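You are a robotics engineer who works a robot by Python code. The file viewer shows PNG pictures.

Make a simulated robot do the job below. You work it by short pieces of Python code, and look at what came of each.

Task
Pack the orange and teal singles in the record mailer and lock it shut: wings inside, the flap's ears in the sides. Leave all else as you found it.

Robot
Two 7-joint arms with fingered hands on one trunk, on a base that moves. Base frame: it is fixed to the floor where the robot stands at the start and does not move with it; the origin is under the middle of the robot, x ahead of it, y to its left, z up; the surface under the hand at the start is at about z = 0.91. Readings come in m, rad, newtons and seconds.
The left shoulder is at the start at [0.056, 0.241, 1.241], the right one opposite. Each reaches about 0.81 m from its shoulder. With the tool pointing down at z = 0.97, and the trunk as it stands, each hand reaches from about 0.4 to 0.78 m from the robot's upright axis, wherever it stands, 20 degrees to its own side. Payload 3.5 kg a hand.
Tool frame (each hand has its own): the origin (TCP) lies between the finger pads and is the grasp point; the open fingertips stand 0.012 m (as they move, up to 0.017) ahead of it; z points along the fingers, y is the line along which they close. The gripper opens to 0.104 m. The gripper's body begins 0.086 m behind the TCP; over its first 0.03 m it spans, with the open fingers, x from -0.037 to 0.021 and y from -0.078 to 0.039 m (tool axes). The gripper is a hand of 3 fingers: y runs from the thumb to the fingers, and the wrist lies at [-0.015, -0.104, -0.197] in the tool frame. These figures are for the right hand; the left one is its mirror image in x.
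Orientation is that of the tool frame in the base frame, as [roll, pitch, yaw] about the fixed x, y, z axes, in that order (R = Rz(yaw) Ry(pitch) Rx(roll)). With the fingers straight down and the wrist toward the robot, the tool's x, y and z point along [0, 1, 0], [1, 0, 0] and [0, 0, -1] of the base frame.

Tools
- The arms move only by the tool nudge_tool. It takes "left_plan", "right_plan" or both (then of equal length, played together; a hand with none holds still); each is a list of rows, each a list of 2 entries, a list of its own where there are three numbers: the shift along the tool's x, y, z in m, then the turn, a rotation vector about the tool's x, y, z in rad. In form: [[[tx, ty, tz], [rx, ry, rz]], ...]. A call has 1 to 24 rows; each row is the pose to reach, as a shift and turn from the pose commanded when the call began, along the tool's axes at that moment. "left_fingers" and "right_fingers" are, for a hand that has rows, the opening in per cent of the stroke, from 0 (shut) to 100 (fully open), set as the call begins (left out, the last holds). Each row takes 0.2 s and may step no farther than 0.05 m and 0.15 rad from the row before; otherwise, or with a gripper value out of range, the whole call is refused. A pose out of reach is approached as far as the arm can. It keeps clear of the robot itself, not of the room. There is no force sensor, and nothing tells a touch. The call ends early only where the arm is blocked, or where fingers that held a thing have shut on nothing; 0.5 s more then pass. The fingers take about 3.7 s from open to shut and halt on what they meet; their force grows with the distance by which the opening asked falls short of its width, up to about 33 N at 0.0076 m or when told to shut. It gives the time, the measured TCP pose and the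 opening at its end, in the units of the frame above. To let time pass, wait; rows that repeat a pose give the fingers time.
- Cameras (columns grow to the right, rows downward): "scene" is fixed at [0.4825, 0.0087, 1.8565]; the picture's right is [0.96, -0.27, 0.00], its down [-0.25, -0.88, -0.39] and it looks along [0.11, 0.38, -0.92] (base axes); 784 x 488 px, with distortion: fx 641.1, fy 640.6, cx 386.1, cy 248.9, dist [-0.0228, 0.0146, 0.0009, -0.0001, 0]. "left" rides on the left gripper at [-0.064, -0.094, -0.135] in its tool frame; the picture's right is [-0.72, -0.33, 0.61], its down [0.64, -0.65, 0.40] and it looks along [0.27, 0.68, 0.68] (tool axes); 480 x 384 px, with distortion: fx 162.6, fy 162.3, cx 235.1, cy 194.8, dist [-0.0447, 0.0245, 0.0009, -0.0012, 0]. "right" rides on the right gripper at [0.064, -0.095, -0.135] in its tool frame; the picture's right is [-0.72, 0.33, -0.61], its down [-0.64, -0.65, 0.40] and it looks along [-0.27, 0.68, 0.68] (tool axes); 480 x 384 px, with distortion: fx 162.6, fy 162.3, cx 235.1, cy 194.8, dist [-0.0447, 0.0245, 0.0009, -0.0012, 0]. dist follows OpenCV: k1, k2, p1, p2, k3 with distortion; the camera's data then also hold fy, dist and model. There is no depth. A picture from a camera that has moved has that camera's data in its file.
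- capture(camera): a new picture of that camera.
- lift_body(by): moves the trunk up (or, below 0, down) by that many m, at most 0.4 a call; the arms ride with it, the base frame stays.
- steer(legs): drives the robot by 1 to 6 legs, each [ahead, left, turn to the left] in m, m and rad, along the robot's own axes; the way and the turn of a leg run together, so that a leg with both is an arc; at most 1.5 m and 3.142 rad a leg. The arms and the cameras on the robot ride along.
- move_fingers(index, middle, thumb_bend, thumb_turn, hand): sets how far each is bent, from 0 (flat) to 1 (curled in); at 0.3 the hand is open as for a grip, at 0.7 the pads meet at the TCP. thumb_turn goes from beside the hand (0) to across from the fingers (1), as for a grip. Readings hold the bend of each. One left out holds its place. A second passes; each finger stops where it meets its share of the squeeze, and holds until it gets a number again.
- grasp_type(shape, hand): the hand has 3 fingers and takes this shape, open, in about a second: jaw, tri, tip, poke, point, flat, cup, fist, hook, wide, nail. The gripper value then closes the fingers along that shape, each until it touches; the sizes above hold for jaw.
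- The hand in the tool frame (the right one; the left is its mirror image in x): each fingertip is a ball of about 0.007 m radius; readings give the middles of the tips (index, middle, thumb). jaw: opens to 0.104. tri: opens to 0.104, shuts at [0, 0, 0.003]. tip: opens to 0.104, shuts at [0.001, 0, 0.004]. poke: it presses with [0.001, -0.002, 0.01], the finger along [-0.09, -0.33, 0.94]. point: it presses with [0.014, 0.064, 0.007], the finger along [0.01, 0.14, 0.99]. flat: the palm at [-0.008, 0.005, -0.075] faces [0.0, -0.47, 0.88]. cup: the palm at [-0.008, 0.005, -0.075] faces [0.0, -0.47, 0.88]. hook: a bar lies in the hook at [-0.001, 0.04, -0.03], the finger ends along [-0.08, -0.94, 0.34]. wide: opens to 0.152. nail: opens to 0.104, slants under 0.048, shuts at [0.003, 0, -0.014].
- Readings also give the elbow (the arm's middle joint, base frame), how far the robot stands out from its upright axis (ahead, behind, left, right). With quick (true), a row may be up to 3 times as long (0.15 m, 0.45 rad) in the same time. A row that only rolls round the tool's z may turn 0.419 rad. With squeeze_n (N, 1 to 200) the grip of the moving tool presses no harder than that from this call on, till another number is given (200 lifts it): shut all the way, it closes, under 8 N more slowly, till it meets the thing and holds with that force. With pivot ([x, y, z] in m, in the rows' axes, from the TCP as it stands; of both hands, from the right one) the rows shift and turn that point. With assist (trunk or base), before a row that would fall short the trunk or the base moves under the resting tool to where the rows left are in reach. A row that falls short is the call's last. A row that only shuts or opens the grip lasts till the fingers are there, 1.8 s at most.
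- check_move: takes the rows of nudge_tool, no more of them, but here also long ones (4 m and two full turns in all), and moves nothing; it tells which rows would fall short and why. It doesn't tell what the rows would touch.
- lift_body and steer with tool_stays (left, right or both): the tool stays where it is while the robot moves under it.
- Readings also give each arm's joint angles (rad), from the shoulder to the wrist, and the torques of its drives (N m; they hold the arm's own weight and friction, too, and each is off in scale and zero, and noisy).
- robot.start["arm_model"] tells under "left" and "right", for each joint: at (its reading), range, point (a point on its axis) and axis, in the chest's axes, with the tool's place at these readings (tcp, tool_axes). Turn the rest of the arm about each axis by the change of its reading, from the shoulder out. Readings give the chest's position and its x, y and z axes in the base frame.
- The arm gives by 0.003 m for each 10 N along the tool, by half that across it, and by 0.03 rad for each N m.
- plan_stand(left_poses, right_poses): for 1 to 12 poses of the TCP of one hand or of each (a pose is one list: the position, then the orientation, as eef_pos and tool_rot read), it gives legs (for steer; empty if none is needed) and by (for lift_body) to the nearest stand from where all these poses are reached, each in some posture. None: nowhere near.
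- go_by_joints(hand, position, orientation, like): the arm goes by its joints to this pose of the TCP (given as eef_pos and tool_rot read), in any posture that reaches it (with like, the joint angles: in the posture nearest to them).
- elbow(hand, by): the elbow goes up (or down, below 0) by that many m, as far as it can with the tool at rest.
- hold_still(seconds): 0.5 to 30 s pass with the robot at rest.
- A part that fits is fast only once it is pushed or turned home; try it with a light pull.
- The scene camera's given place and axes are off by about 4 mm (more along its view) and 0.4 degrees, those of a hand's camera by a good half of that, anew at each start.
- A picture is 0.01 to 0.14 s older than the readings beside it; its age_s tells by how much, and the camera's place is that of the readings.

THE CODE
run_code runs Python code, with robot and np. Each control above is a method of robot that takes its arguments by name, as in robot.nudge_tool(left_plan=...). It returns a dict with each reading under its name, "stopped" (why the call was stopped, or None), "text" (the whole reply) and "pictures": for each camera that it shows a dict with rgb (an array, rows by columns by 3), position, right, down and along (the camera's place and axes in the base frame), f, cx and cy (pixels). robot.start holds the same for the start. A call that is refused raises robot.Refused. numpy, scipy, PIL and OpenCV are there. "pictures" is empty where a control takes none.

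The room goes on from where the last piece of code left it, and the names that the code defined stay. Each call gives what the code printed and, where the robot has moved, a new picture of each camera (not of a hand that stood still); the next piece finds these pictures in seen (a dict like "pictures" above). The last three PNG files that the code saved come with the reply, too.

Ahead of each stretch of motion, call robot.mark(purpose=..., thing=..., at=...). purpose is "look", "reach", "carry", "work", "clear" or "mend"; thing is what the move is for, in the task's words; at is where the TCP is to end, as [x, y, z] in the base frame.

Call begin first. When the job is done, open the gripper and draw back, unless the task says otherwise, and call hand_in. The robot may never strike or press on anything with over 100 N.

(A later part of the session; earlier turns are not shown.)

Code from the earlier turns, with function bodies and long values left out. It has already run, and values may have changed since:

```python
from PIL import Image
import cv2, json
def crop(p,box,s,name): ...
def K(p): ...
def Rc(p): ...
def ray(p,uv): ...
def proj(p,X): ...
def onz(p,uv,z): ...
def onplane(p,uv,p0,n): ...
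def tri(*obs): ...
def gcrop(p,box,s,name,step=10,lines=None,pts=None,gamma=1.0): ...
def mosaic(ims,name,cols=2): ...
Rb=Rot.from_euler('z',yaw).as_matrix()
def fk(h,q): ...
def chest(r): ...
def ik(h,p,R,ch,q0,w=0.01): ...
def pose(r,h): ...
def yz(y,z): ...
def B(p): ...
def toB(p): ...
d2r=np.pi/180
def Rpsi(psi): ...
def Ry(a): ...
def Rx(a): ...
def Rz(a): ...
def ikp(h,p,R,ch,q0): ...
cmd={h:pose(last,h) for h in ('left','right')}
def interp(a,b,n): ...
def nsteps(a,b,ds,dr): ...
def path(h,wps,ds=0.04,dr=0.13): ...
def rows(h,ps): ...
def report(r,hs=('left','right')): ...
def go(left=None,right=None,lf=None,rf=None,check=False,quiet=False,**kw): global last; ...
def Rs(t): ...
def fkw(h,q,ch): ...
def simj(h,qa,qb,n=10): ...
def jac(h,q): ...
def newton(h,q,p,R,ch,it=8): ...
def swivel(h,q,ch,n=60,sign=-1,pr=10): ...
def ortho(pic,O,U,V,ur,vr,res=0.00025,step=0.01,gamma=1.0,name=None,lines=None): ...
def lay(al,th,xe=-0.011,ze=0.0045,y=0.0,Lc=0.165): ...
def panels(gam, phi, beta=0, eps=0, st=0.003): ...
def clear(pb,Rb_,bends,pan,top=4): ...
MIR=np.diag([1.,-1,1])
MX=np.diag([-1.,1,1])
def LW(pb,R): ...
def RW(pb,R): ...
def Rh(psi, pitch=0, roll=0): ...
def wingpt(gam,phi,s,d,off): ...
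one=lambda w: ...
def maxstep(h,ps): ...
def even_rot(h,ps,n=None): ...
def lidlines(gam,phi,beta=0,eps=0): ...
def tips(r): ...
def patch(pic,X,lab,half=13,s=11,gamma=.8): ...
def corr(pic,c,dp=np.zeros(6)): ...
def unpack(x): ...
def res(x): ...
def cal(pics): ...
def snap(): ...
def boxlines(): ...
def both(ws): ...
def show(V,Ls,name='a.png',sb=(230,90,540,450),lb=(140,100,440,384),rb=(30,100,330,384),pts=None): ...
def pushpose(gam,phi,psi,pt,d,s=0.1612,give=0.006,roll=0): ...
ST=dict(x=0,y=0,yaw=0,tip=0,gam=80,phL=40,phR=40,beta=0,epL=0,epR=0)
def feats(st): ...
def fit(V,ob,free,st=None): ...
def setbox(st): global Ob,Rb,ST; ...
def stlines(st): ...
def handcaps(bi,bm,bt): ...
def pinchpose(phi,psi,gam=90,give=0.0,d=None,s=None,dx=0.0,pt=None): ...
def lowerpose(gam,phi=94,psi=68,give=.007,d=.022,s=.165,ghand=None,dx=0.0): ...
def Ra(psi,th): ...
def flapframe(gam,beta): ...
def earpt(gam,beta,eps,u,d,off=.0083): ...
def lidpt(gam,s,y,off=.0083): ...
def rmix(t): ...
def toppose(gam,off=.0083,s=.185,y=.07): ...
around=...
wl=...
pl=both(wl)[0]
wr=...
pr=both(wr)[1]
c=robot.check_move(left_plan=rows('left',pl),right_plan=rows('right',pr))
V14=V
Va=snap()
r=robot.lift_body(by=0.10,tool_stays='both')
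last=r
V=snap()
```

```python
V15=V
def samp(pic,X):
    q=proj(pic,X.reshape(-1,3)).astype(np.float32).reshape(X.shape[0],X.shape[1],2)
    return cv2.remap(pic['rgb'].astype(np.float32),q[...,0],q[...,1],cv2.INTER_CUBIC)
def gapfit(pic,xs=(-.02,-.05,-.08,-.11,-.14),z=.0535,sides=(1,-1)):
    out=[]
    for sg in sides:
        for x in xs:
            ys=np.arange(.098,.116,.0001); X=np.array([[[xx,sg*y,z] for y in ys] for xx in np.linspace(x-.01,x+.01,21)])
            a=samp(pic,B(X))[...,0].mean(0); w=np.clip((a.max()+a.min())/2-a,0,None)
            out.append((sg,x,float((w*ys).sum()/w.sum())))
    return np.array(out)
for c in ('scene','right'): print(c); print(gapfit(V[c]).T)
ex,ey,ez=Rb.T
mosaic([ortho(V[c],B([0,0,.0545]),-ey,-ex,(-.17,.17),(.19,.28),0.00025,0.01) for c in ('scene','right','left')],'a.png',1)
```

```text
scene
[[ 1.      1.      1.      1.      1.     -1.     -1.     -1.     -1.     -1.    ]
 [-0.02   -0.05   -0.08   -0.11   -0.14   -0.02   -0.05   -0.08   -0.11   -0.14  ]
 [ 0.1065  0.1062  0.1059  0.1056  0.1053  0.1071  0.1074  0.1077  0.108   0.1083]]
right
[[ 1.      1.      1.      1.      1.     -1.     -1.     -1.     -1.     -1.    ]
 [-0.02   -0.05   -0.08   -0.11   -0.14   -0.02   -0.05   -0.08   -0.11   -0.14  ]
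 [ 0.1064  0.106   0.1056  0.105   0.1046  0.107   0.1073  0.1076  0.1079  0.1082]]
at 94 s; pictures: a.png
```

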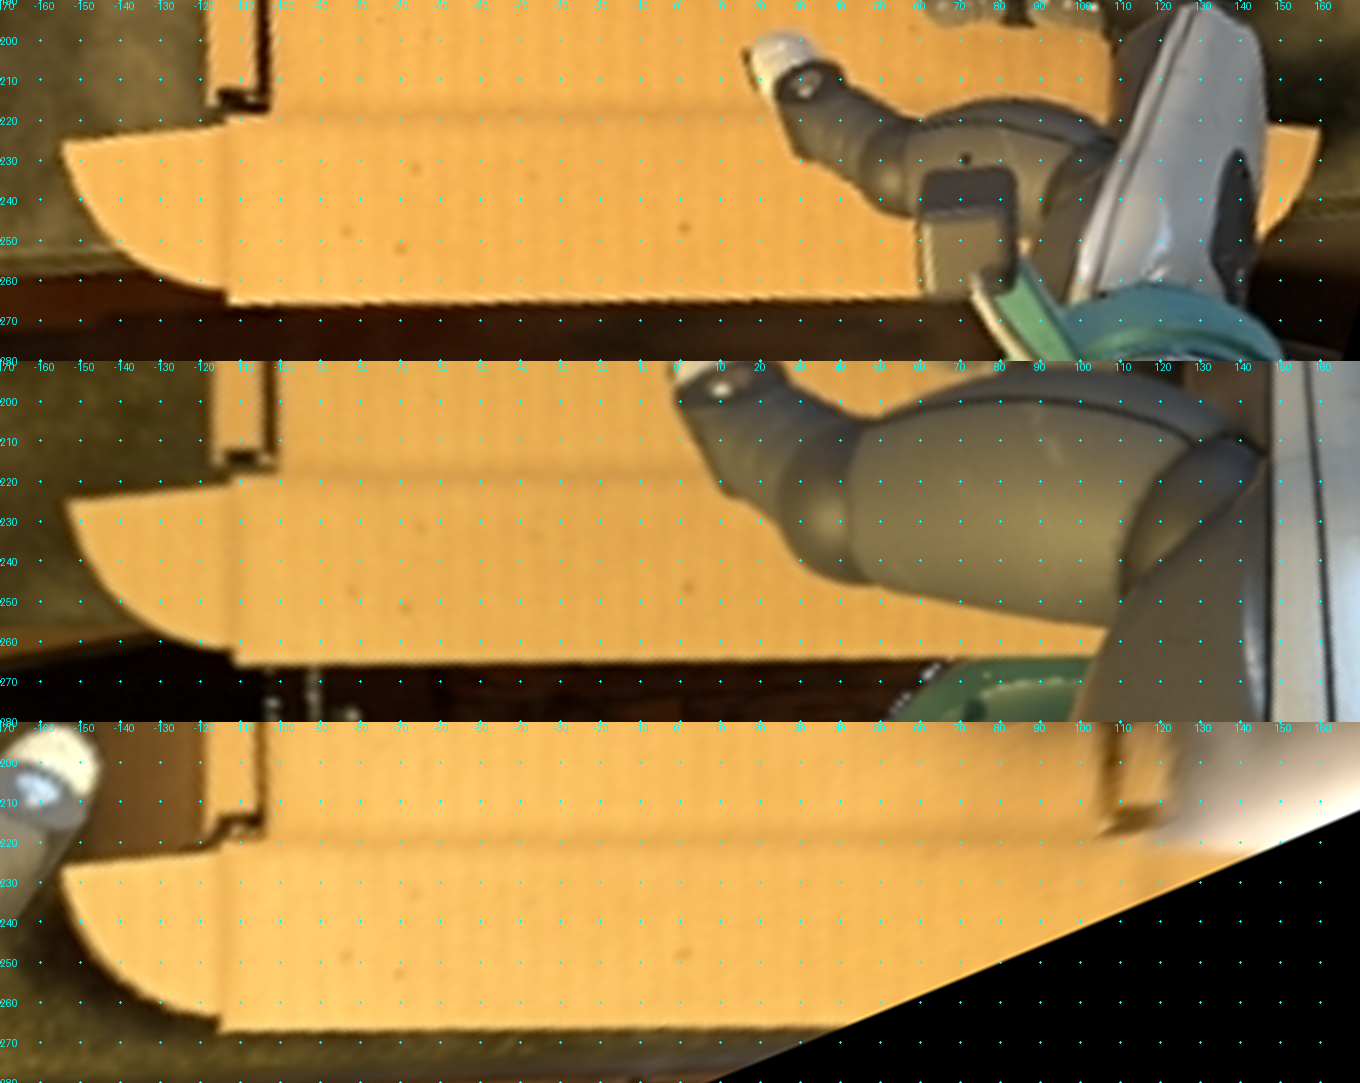

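```python
def track(V,xs=(-.02,-.05,-.08,-.11,-.14),it=2):
    for _ in range(it):
        g=gapfit(V['scene'],xs); n=len(xs); c=(g[:n,2]-g[n:,2])/2; k,b=np.polyfit(g[:n,1],c,1)
        xx=np.arange(-.015,.015,.0001); X=np.array([[[x,y,.0545] for x in xx] for y in np.linspace(-.08,.08,41)])
        a=samp(V['scene'],B(X))[...,0].mean(0); xb=xx[np.argmin(abs(a-(a[:30].mean()+a[-30:].mean())/2))]
        st=dict(ST); d=Rz(st['yaw'])@np.array([xb-XB if XB is not None else 0,b,0])*1000
        st['x']+=d[0]; st['y']+=d[1]; st['yaw']+=k/d2r; setbox(st)
    print('box',round(ST['x'],2),round(ST['y'],2),round(ST['yaw'],2),'xb',round(xb,4),'halfgap',g[:,2].mean().round(4)); return xb
XB=None; XB=track(V)
G0=-0.55; ST.update(gam=G0,phL=86,phR=86)
MT=np.array([.011,.0222,.004])
def earpose(eps,d,beta=0,u=.023,psi=45,th=50,give=0.0):
    R=Ra(psi,th-beta); return earpt(G0,beta,eps,u,d,.0083-give)-R@MT,R
pe,Re=earpose(-12,.028)
wl=[(*LW(np.array([-0.235,0.18,0.108]),Ra(40,40)),2),(*LW(pe+[0,0.004,0.012],Re),2),(*LW(pe,Re),1)]
wr=[(*RW(np.array([-0.215,0.09,0.108]),Ra(40,55)),2),(*RW(pe+[0,-0.004,0.012],Re),2),(*RW(pe,Re),1)]
arc=[(*earpose(e,d,give=g),1) for e,d,g in [(3,.028,0),(16,.029,.001),(29,.029,.002),(42,.028,.002),(54,.0265,.002),(64,.025,.002),(72,.0235,.002)]]
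pl=path('left',wl+[(*LW(a,b),n) for a,b,n in arc]); pr=path('right',wr+[(*RW(a,b),n) for a,b,n in arc])
for p,R in pl[:5]: print(clear(toB(p),Rb.T@R,(.58,.58,.58),panels(G0,86),2))
for p,R in pr[:5]: print(clear(MIR@toB(p),MIR@Rb.T@R@MX,(.58,.58,.58),panels(G0,86),2))
for e,d,b in [(72,.0235,0),(90,.021,0),(90,.021,25)]: print(e,b,clear(*earpose(e,d,b),(.58,.58,.58),panels(G0,86,b,e),6))
fut=[earpose(90,.021),earpose(90,.021,12),earpose(90,.021,28)]
print(maxstep('left',pl),maxstep('right',pr))
print(robot.check_move(left_plan=rows('left',pl+[LW(*f) for f in fut]),right_plan=rows('right',pr+[RW(*f) for f in fut]))['text'])
```

```text
box -9.68 -12.61 -2.03 xb -0.0001 halfgap 0.1068
[(50.4, 'middleD', 'ear'), (58.5, 'thD', 'ear')]
[(39.9, 'middleD', 'ear'), (50.0, 'indexD', 'ear')]
[(24.6, 'middleD', 'ear'), (34.0, 'middleM', 'ear')]
[(16.9, 'middleD', 'ear'), (19.0, 'middleM', 'ear')]
[(4.7, 'middleD', 'ear'), (7.3, 'middleM', 'ear')]
[(14.1, 'middleM', 'wall'), (15.1, 'middleD', 'wall')]
[(19.6, 'middleM', 'wall'), (20.6, 'middleD', 'wall')]
[(17.9, 'middleM', 'ear'), (18.9, 'middleD', 'ear')]
[(16.0, 'middleM', 'ear'), (16.4, 'middleD', 'ear')]
[(4.7, 'middleD', 'ear'), (7.3, 'middleM', 'ear')]
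72 0 [(0.1, 'middleD', 'ear'), (3.5, 'indexD', 'ear'), (3.9, 'thD', 'flap'), (8.6, 'indexD', 'wall'), (9.5, 'indexD', 'flap'), (11.9, 'thD', 'ear')]
90 0 [(0.2, 'indexD', 'ear'), (0.2, 'middleD', 'ear'), (2.6, 'thD', 'flap'), (5.0, 'indexD', 'flap'), (5.1, 'indexD', 'wall'), (14.4, 'middleD', 'flap')]
90 25 [(0.2, 'indexD', 'ear'), (0.2, 'indexD', 'wall'), (0.2, 'middleD', 'ear'), (2.6, 'thD', 'flap'), (5.0, 'indexD', 'flap'), (6.9, 'middleD', 'wall')]
(np.float64(0.024436880010129464), 0.09754208525279662) (np.float64(0.023080865660688957), 0.061696914140211764)
every row is in reach
left fingertips at the last pose, as now bent (base frame): [[0.375, 0.388, 0.945], [0.369, 0.388, 0.929], [0.34, 0.351, 0.953]]
right fingertips at the last pose, as now bent (base frame): [[0.385, 0.137, 0.945], [0.379, 0.136, 0.929], [0.347, 0.171, 0.953]]
at 94 s; pictures: scene
```

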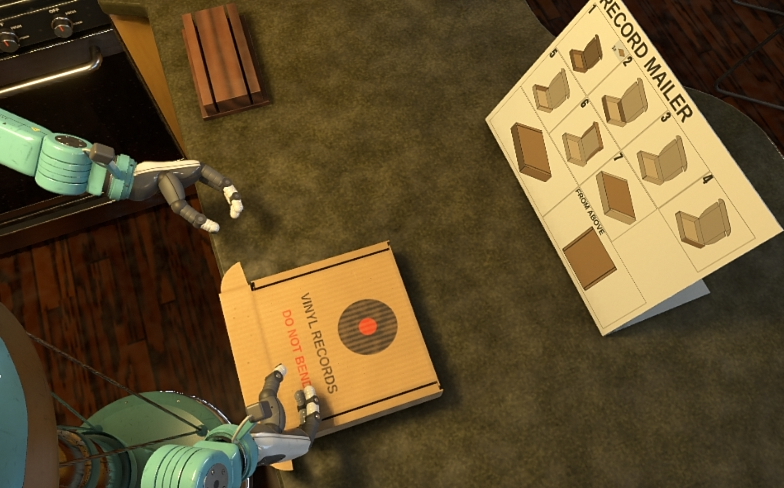

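```python
robot.mark(purpose='reach',thing="flap's ears",at=pl[4][0].tolist())
r=go(pl[:5],pr[:5],lf=30,rf=30,quiet=True); print(toB(np.array(tips(last))), earpt(G0,0,-12,.023,.028))
robot.mark(purpose='work',thing="flap's ears",at=pl[-1][0].tolist())
r=go(pl[5:],pr[5:]); print(toB(np.array(tips(last))))
V=snap(); track(V)
def earview(V,st,name='a.png',lines=True):
    Ls=stlines(st) if lines else None; ims=[]
    for c,sg in (('left',1),('right',-1)):
        u,v=proj(V[c],B([-.228,.116*sg,.03]))[0].round().astype(int)
        ims.append(gcrop(V[c],(u-40,v-40,u+40,v+40),9,None,lines=Ls,gamma=.8,pts=tips(last) if lines else None))
    for sg in (1,-1):
        u,v=proj(V['scene'],B([-.235,.116*sg,.04]))[0].round().astype(int)
        ims.append(gcrop(V['scene'],(u-40,v-40,u+40,v+40),9,None,lines=Ls,gamma=.8,pts=tips(last) if lines else None))
    mosaic(ims,name)
earview(V,{**ST,'beta':3,'epL':70,'epR':70}); earview(V,ST,'b.png',False)
```

```text
[[-0.23    0.1396  0.0775]
 [-0.2424  0.1399  0.0664]
 [-0.255   0.108   0.0984]
 [-0.2271 -0.1397  0.0773]
 [-0.24   -0.1407  0.066 ]
 [-0.2525 -0.1092  0.098 ]] [-0.2405  0.1417  0.0658]
t 97.3 stopped None
  left p [0.3503 0.3769 0.9596] box [-0.245   0.115   0.0526] err [-0.0013 -0.0015 -0.0002] [ 0.004  0.    -0.   ] w 0.0311 bend [0.58, 0.57, 0.58, 1.0]
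     q [0.162, 0.611, -0.799, 2.175, 0.04, -1.23, 2.485] tq [5.13, 2.0, 3.5, 4.43, -0.24, 0.55, -0.1] elb [0.0134, 0.642, 1.0819] 
     tips [[-0.0059, 0.022, 0.0039], [0.0107, 0.0239, 0.0036], [-0.0001, -0.023, 0.0034]]
  right p [0.3611 0.1452 0.9592] box [-0.2437 -0.117   0.0522] err [ 0.     -0.0006 -0.0006] [0.003 0.003 0.002] w 0.0311 bend [0.58, 0.57, 0.58, 1.0]
     q [0.164, 0.7, -0.845, 2.218, 0.009, -1.241, 2.634] tq [5.27, 2.82, 2.88, 4.8, -0.37, 0.6, -0.01] elb [0.0766, -0.1674, 1.0988] 
     tips [[0.0061, 0.0216, 0.004], [-0.0112, 0.024, 0.0043], [-0.0003, -0.0242, 0.0034]]
[[-0.2287  0.1278  0.0424]
 [-0.2407  0.1294  0.0309]
 [-0.2539  0.0963  0.0632]
 [-0.2274 -0.1294  0.0422]
 [-0.2394 -0.1308  0.0296]
 [-0.2534 -0.0975  0.0634]]
box -9.68 -12.61 -2.03 xb -0.0001 halfgap 0.1068
at 97 s; pictures: scene, right, left, a.png, b.png
```

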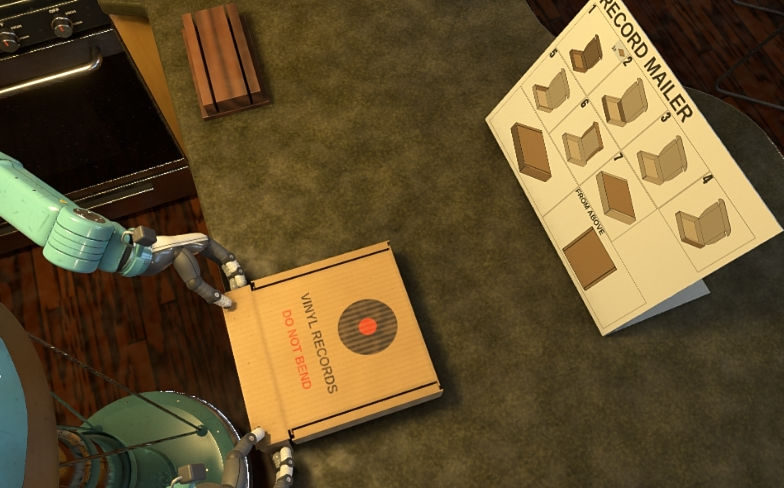

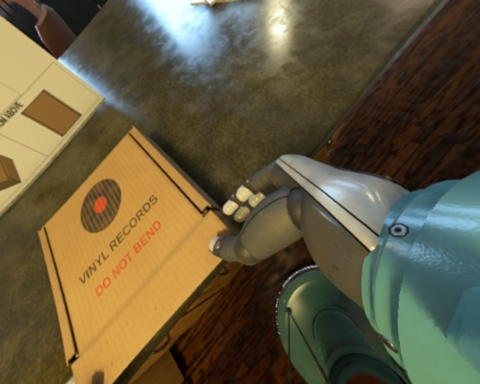

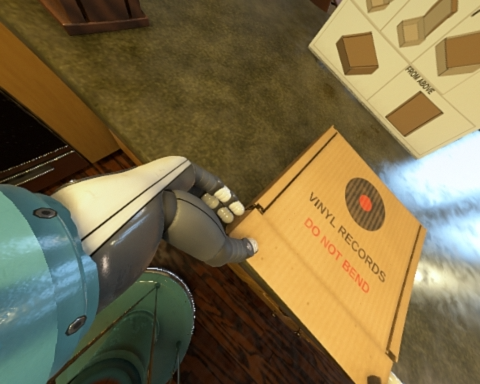

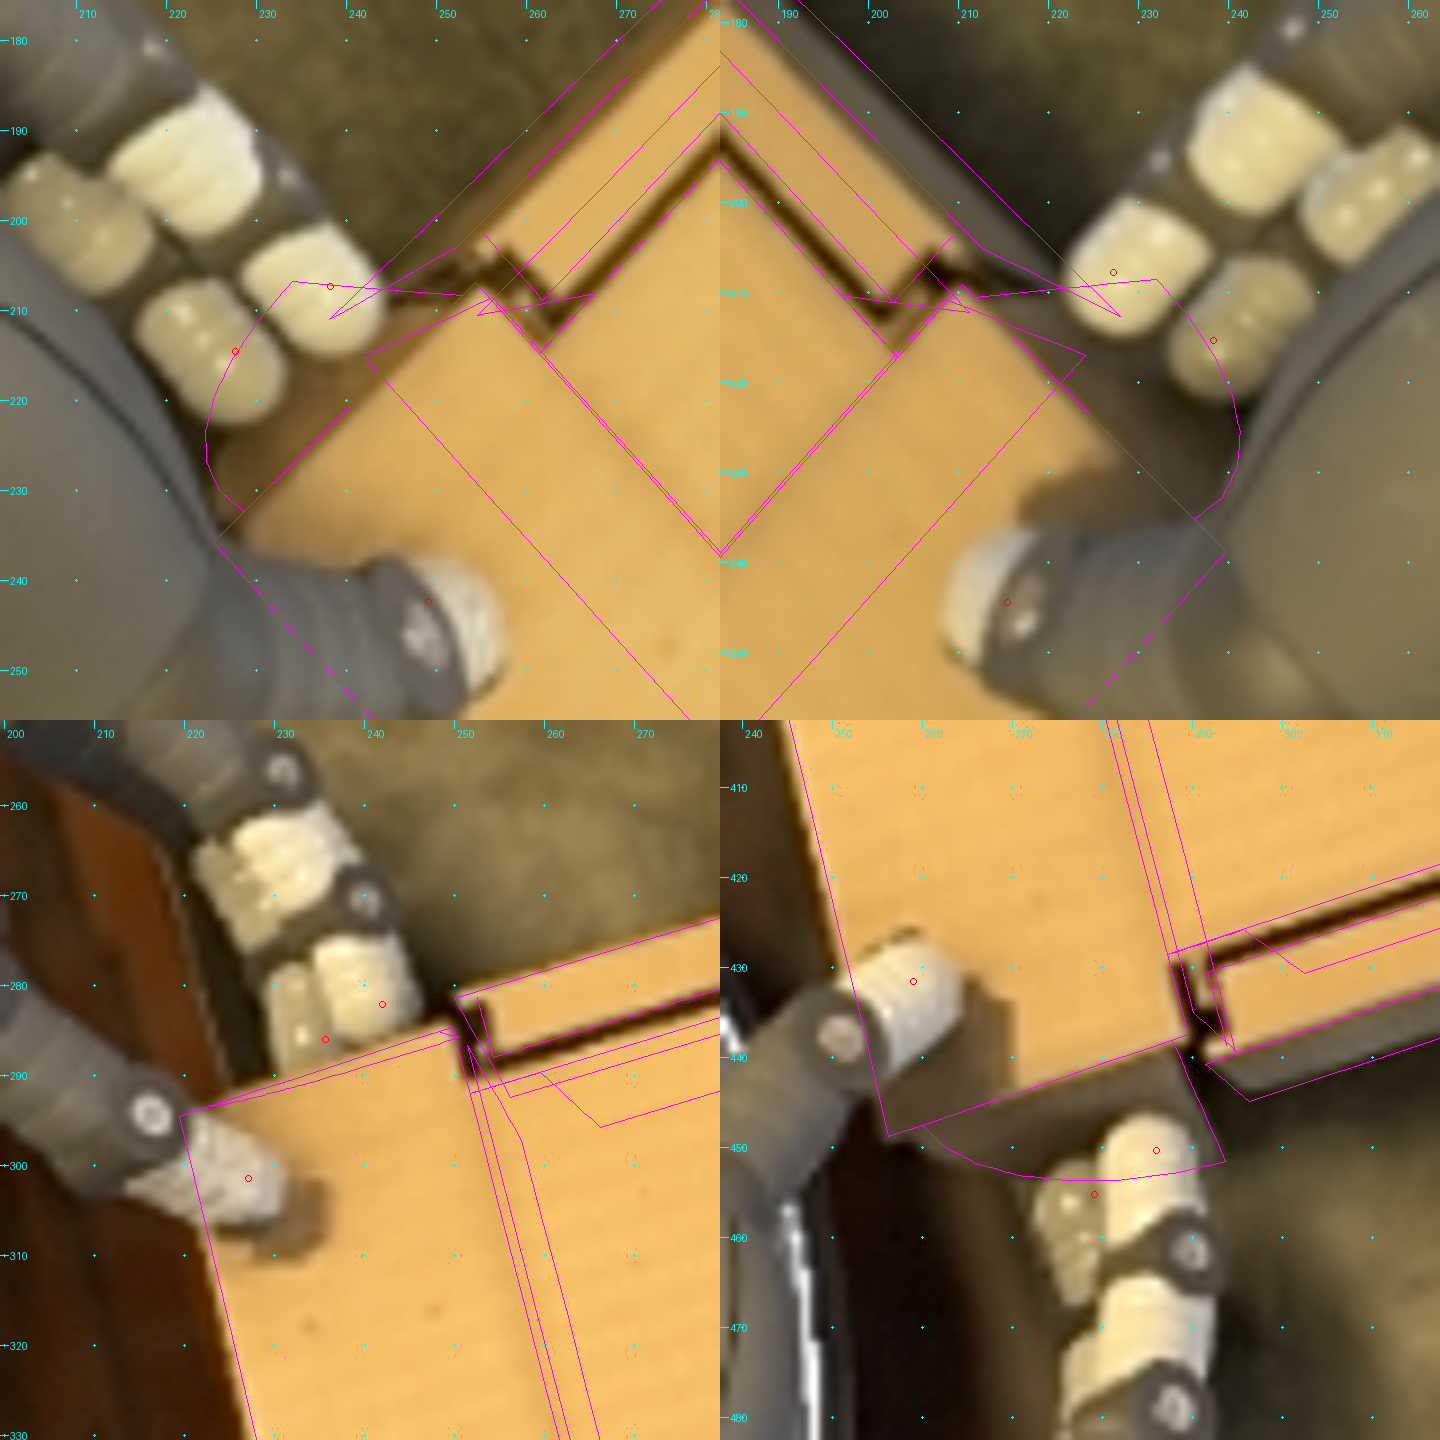

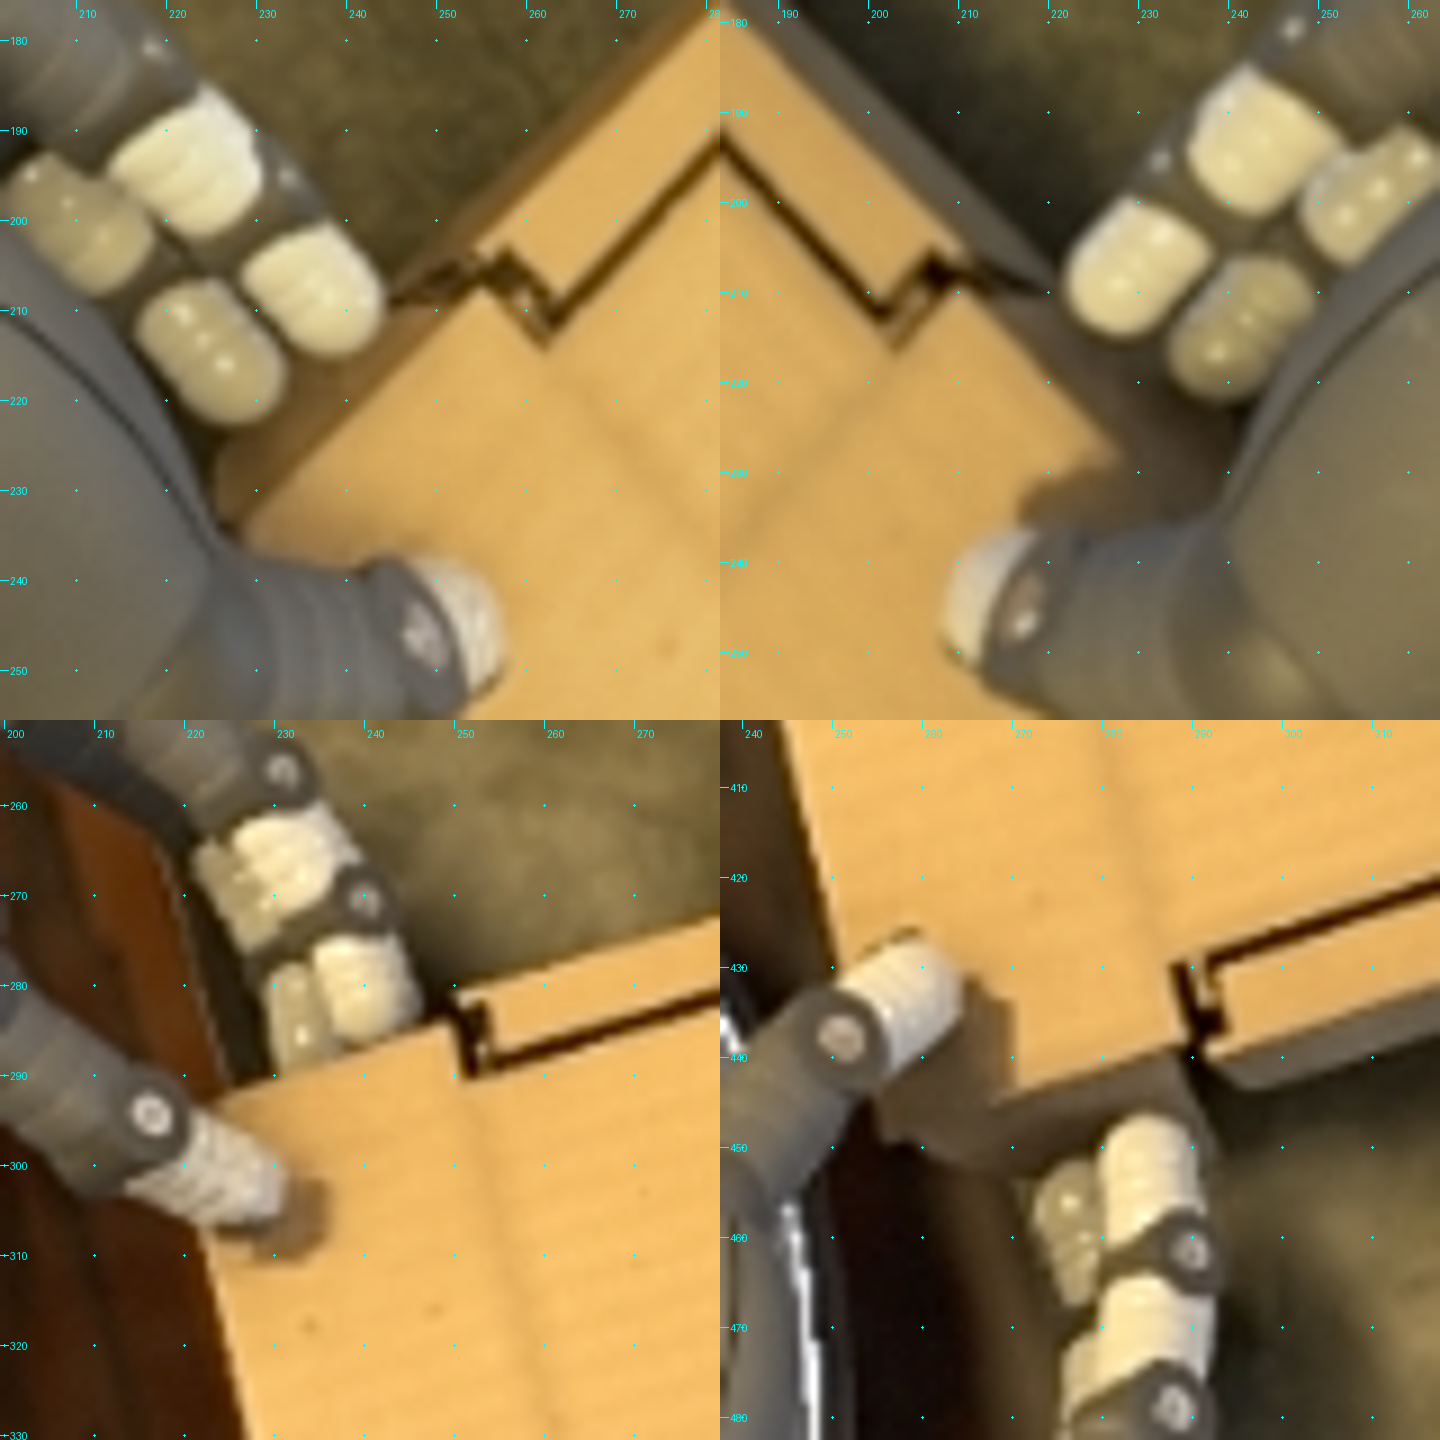

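```python
for h in ('left','right'): last=robot.move_fingers(index=0.43,middle=0.585,hand=h)
T=toB(np.array(tips(last))); print(T)
def shift(dl=None,dr=None,n=2,**kw):
    f=lambda h,d: None if d is None else interp(cmd[h],(cmd[h][0]+Rb@np.array(d,float),cmd[h][1]),n)
    r=go(f('left',dl),f('right',dr),**kw); print(toB(np.array(tips(last)))); return r
r=shift([0.0005,0.1243-T[1,1],-0.0005],[0,-0.1243-T[4,1],0],3)
V=snap(); track(V)
earview(V,{**ST,'beta':2,'epL':88,'epR':88}); earview(V,ST,'b.png',False)
```

```text
[[-0.219   0.1415  0.0318]
 [-0.2391  0.1327  0.0225]
 [-0.2545  0.0954  0.0643]
 [-0.2185 -0.1437  0.0319]
 [-0.2425 -0.1314  0.0304]
 [-0.2532 -0.0971  0.0635]]
t 101.3 stopped None
  left p [0.3528 0.3685 0.9596] box [-0.2429  0.1065  0.0526] err [ 0.0004 -0.0015  0.0003] [ 0.002  0.002 -0.003] w 0.0505 bend [0.44, 0.48, 0.53, 1.0]
     q [0.169, 0.581, -0.81, 2.166, 0.026, -1.248, 2.482] tq [5.15, 1.97, 3.46, 4.71, -0.41, 0.61, -0.06] elb [0.0165, 0.6345, 1.0783] 
     tips [[-0.0063, 0.0418, 0.0042], [0.015, 0.0335, 0.0056], [-0.0001, -0.0245, 0.0031]]
  right p [0.3596 0.1548 0.9594] box [-0.2448 -0.1073  0.0524] err [-0.0012  0.0019 -0.0004] [0.002 0.003 0.001] w 0.0512 bend [0.43, 0.56, 0.58, 1.0]
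     q [0.169, 0.672, -0.853, 2.213, -0.007, -1.262, 2.628] tq [5.06, 2.36, 2.56, 5.29, -0.46, 0.7, 0.01] elb [0.0776, -0.1641, 1.0943] 
     tips [[0.0062, 0.0416, 0.0032], [-0.0143, 0.0256, 0.0018], [-0.0003, -0.0242, 0.0034]]
[[-0.2171  0.133   0.0317]
 [-0.2366  0.1262  0.0218]
 [-0.2526  0.087   0.0642]
 [-0.2197 -0.1344  0.032 ]
 [-0.2433 -0.1241  0.0283]
 [-0.2545 -0.0879  0.0636]]
box -9.58 -12.44 -1.38 xb -0.0001 halfgap 0.1068
at 101 s; pictures: scene, right, left, a.png, b.png
```

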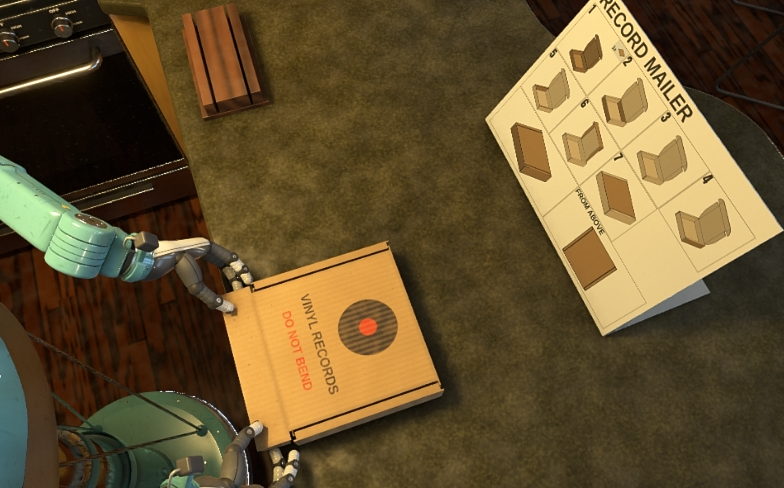

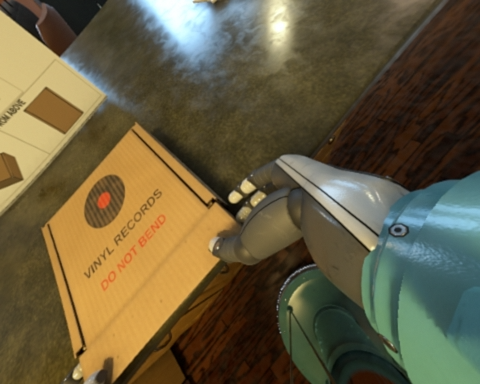

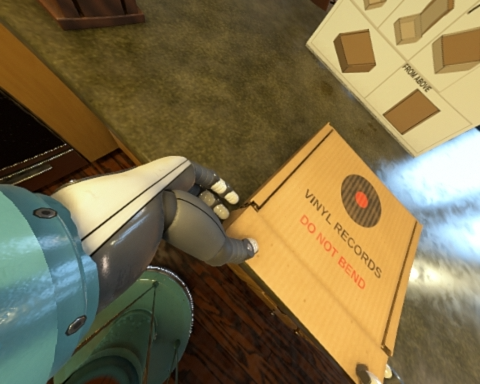

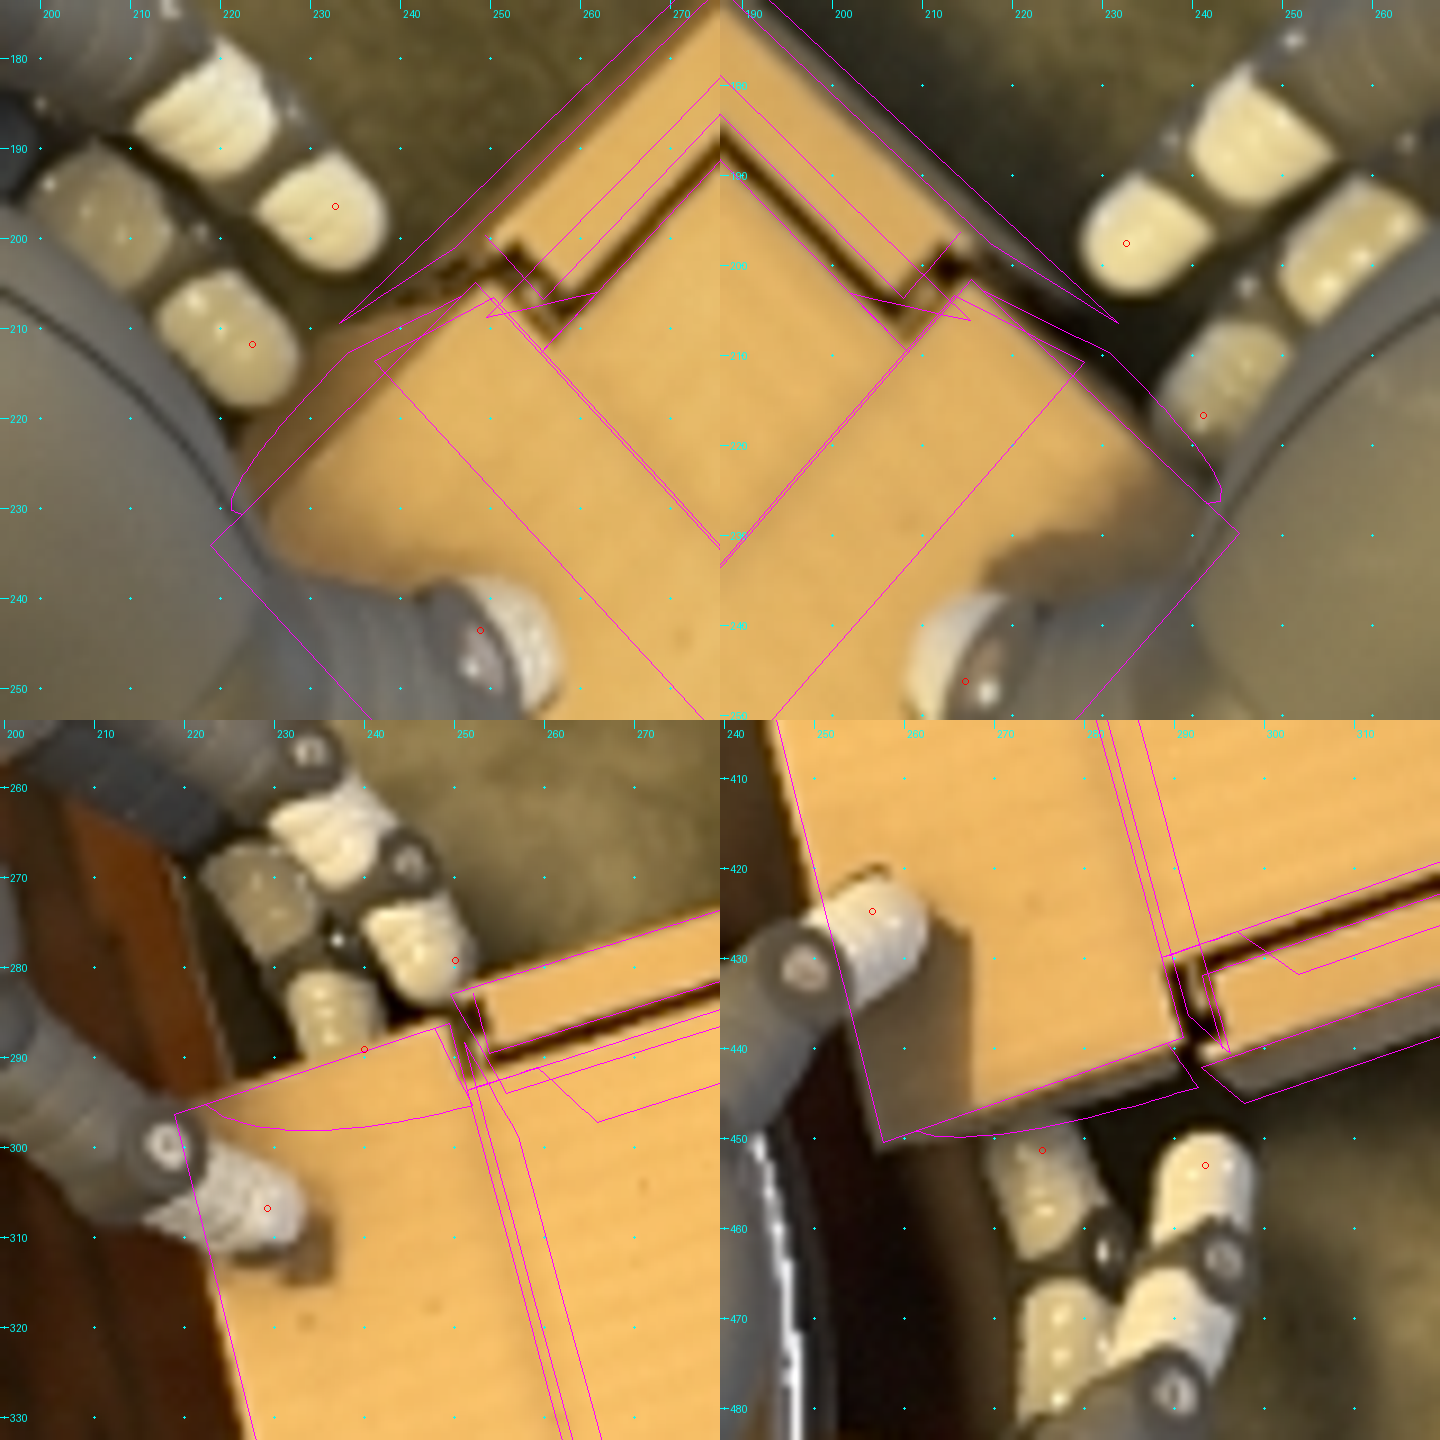

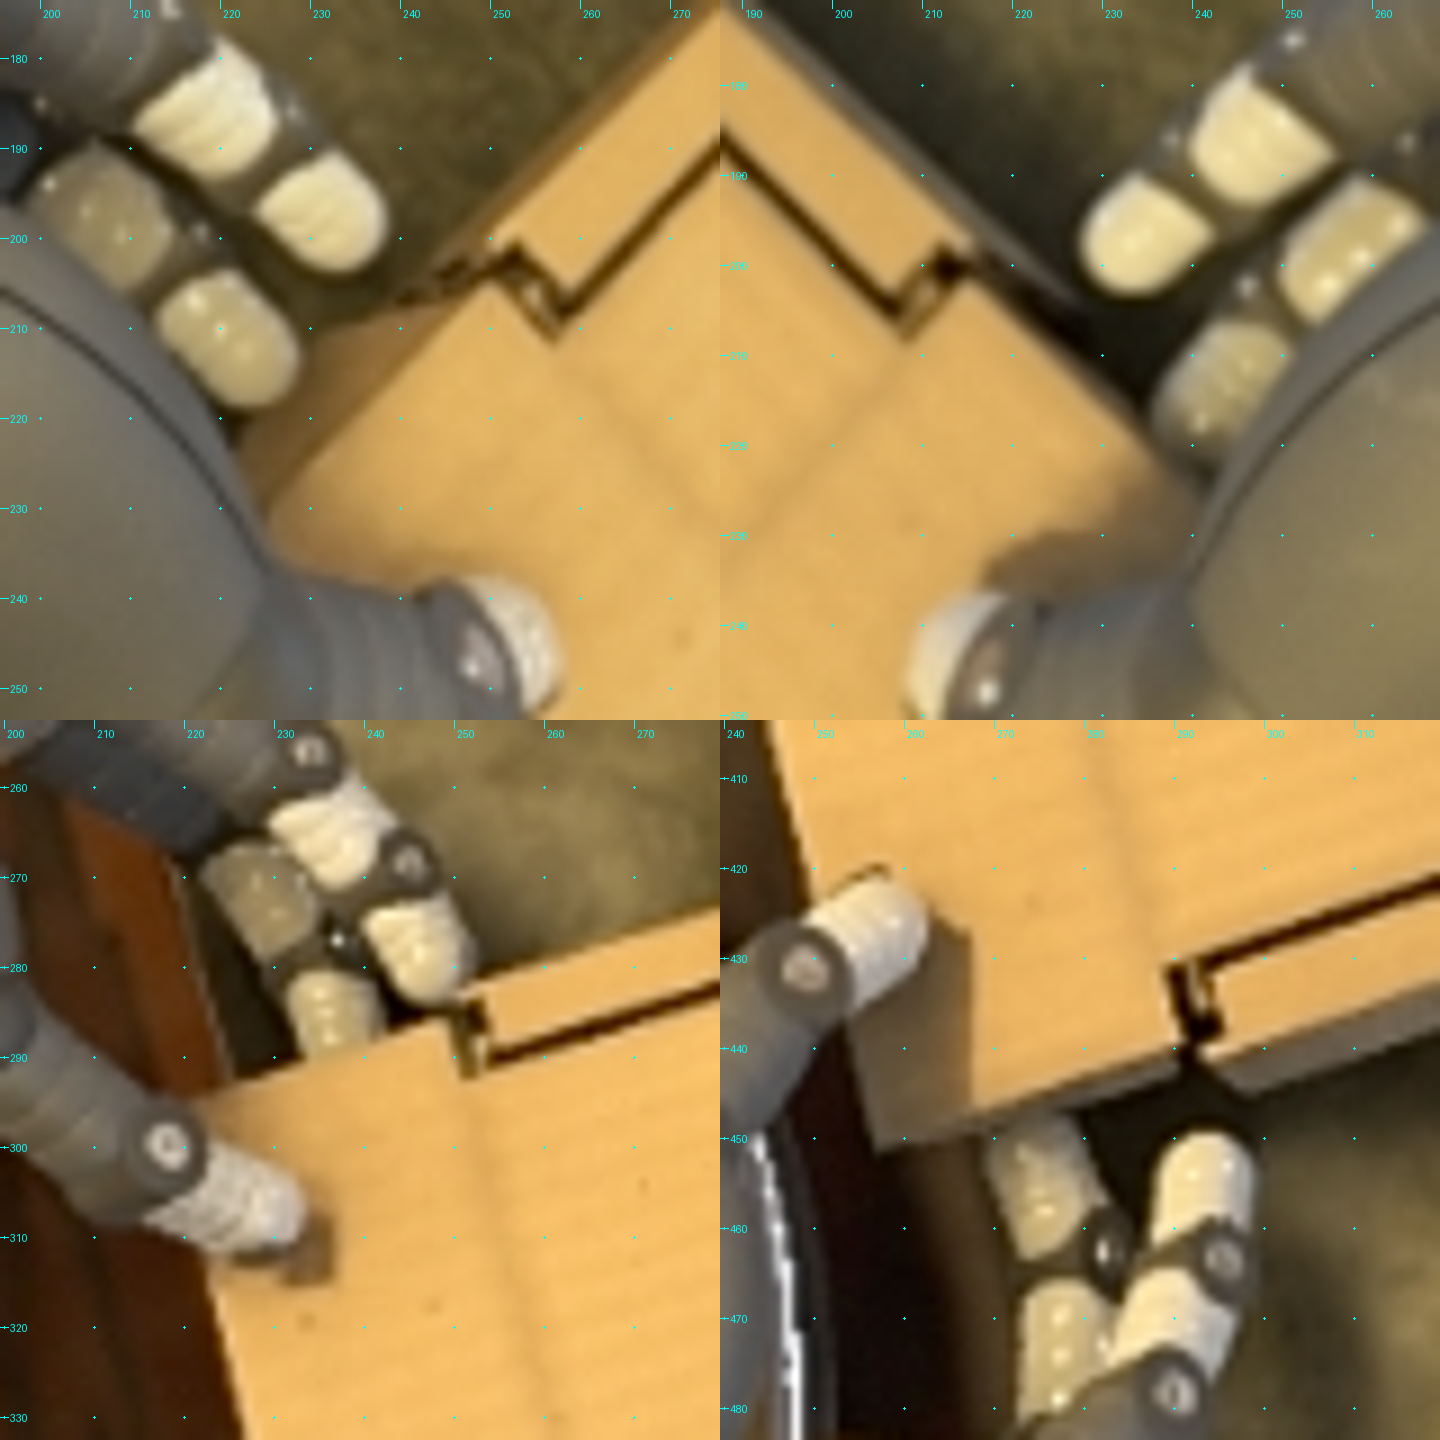

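```python
V16=V
def snapavg(n=4):
    S=[snap() for _ in range(n)]; o={}
    for c in S[0]:
        o[c]=dict(S[-1][c]); o[c]['rgb']=np.mean([s[c]['rgb'].astype(np.float32) for s in S],0)
    return o
Vb=snap(); print([float(np.abs(Vb[c]['rgb'].astype(float)-V[c]['rgb']).mean()) for c in V])
def flaptex(pic,beta,gam=G0,yr=(-.075,.075)):
    F,u_,v_=flapframe(gam,beta); us=np.arange(.006,.043,.0004); ys=np.arange(yr[0],yr[1],.0004)
    X=F-.0015*v_+us[:,None,None]*u_+ys[None,:,None]*np.array([0,1,0])
    a=samp(pic,B(X)).mean(2); return cv2.GaussianBlur(a,(0,0),2)-cv2.GaussianBlur(a,(0,0),8)
ims=[]
for c in ('scene','left','right'):
    F,u_,v_=flapframe(G0,6)
    im=ortho(V[c],B(F-.0015*v_),-Rb[:,1],Rb@u_,(-.135,.135),(-.015,.055),0.0002,0.01)
    a=np.asarray(im).astype(float); m=np.median(a,(0,1)); ims.append(Image.fromarray(np.clip((a-m)*2.5+170,0,255).astype(np.uint8)))
mosaic(ims,'a.png',1)
def earzoom(V,sts,name='b.png',half=22,s=16):
    ims=[]
    for st in sts:
        for c,sg,g in (('left',1,.6),('right',-1,.35),('scene',-1,.35)):
            u,v=proj(V[c],B([-.226,.116*sg,.025]))[0].round().astype(int)
            Ls=None if st is None else [l for l in lidlines(st['gam'],86,st['beta'],(st['epL'],st['epR']))[1:3]+lidlines(st['gam'],86,st['beta'],(st['epL'],st['epR']))[4:6]]+[boxlines()[i] for i in (1,4)]
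            ims.append(gcrop(V[c],(u-half,v-half,u+half,v+half),s*.8,None,lines=Ls,gamma=g,step=5))
    mosaic(ims,name,3)
earzoom(V,[None,{**ST,'beta':6,'epL':80,'epR':95}])
```

```text
[0.8141797702687632, 4.894773582175926, 2.3839988425925926]
at 101 s; pictures: a.png, b.png
```

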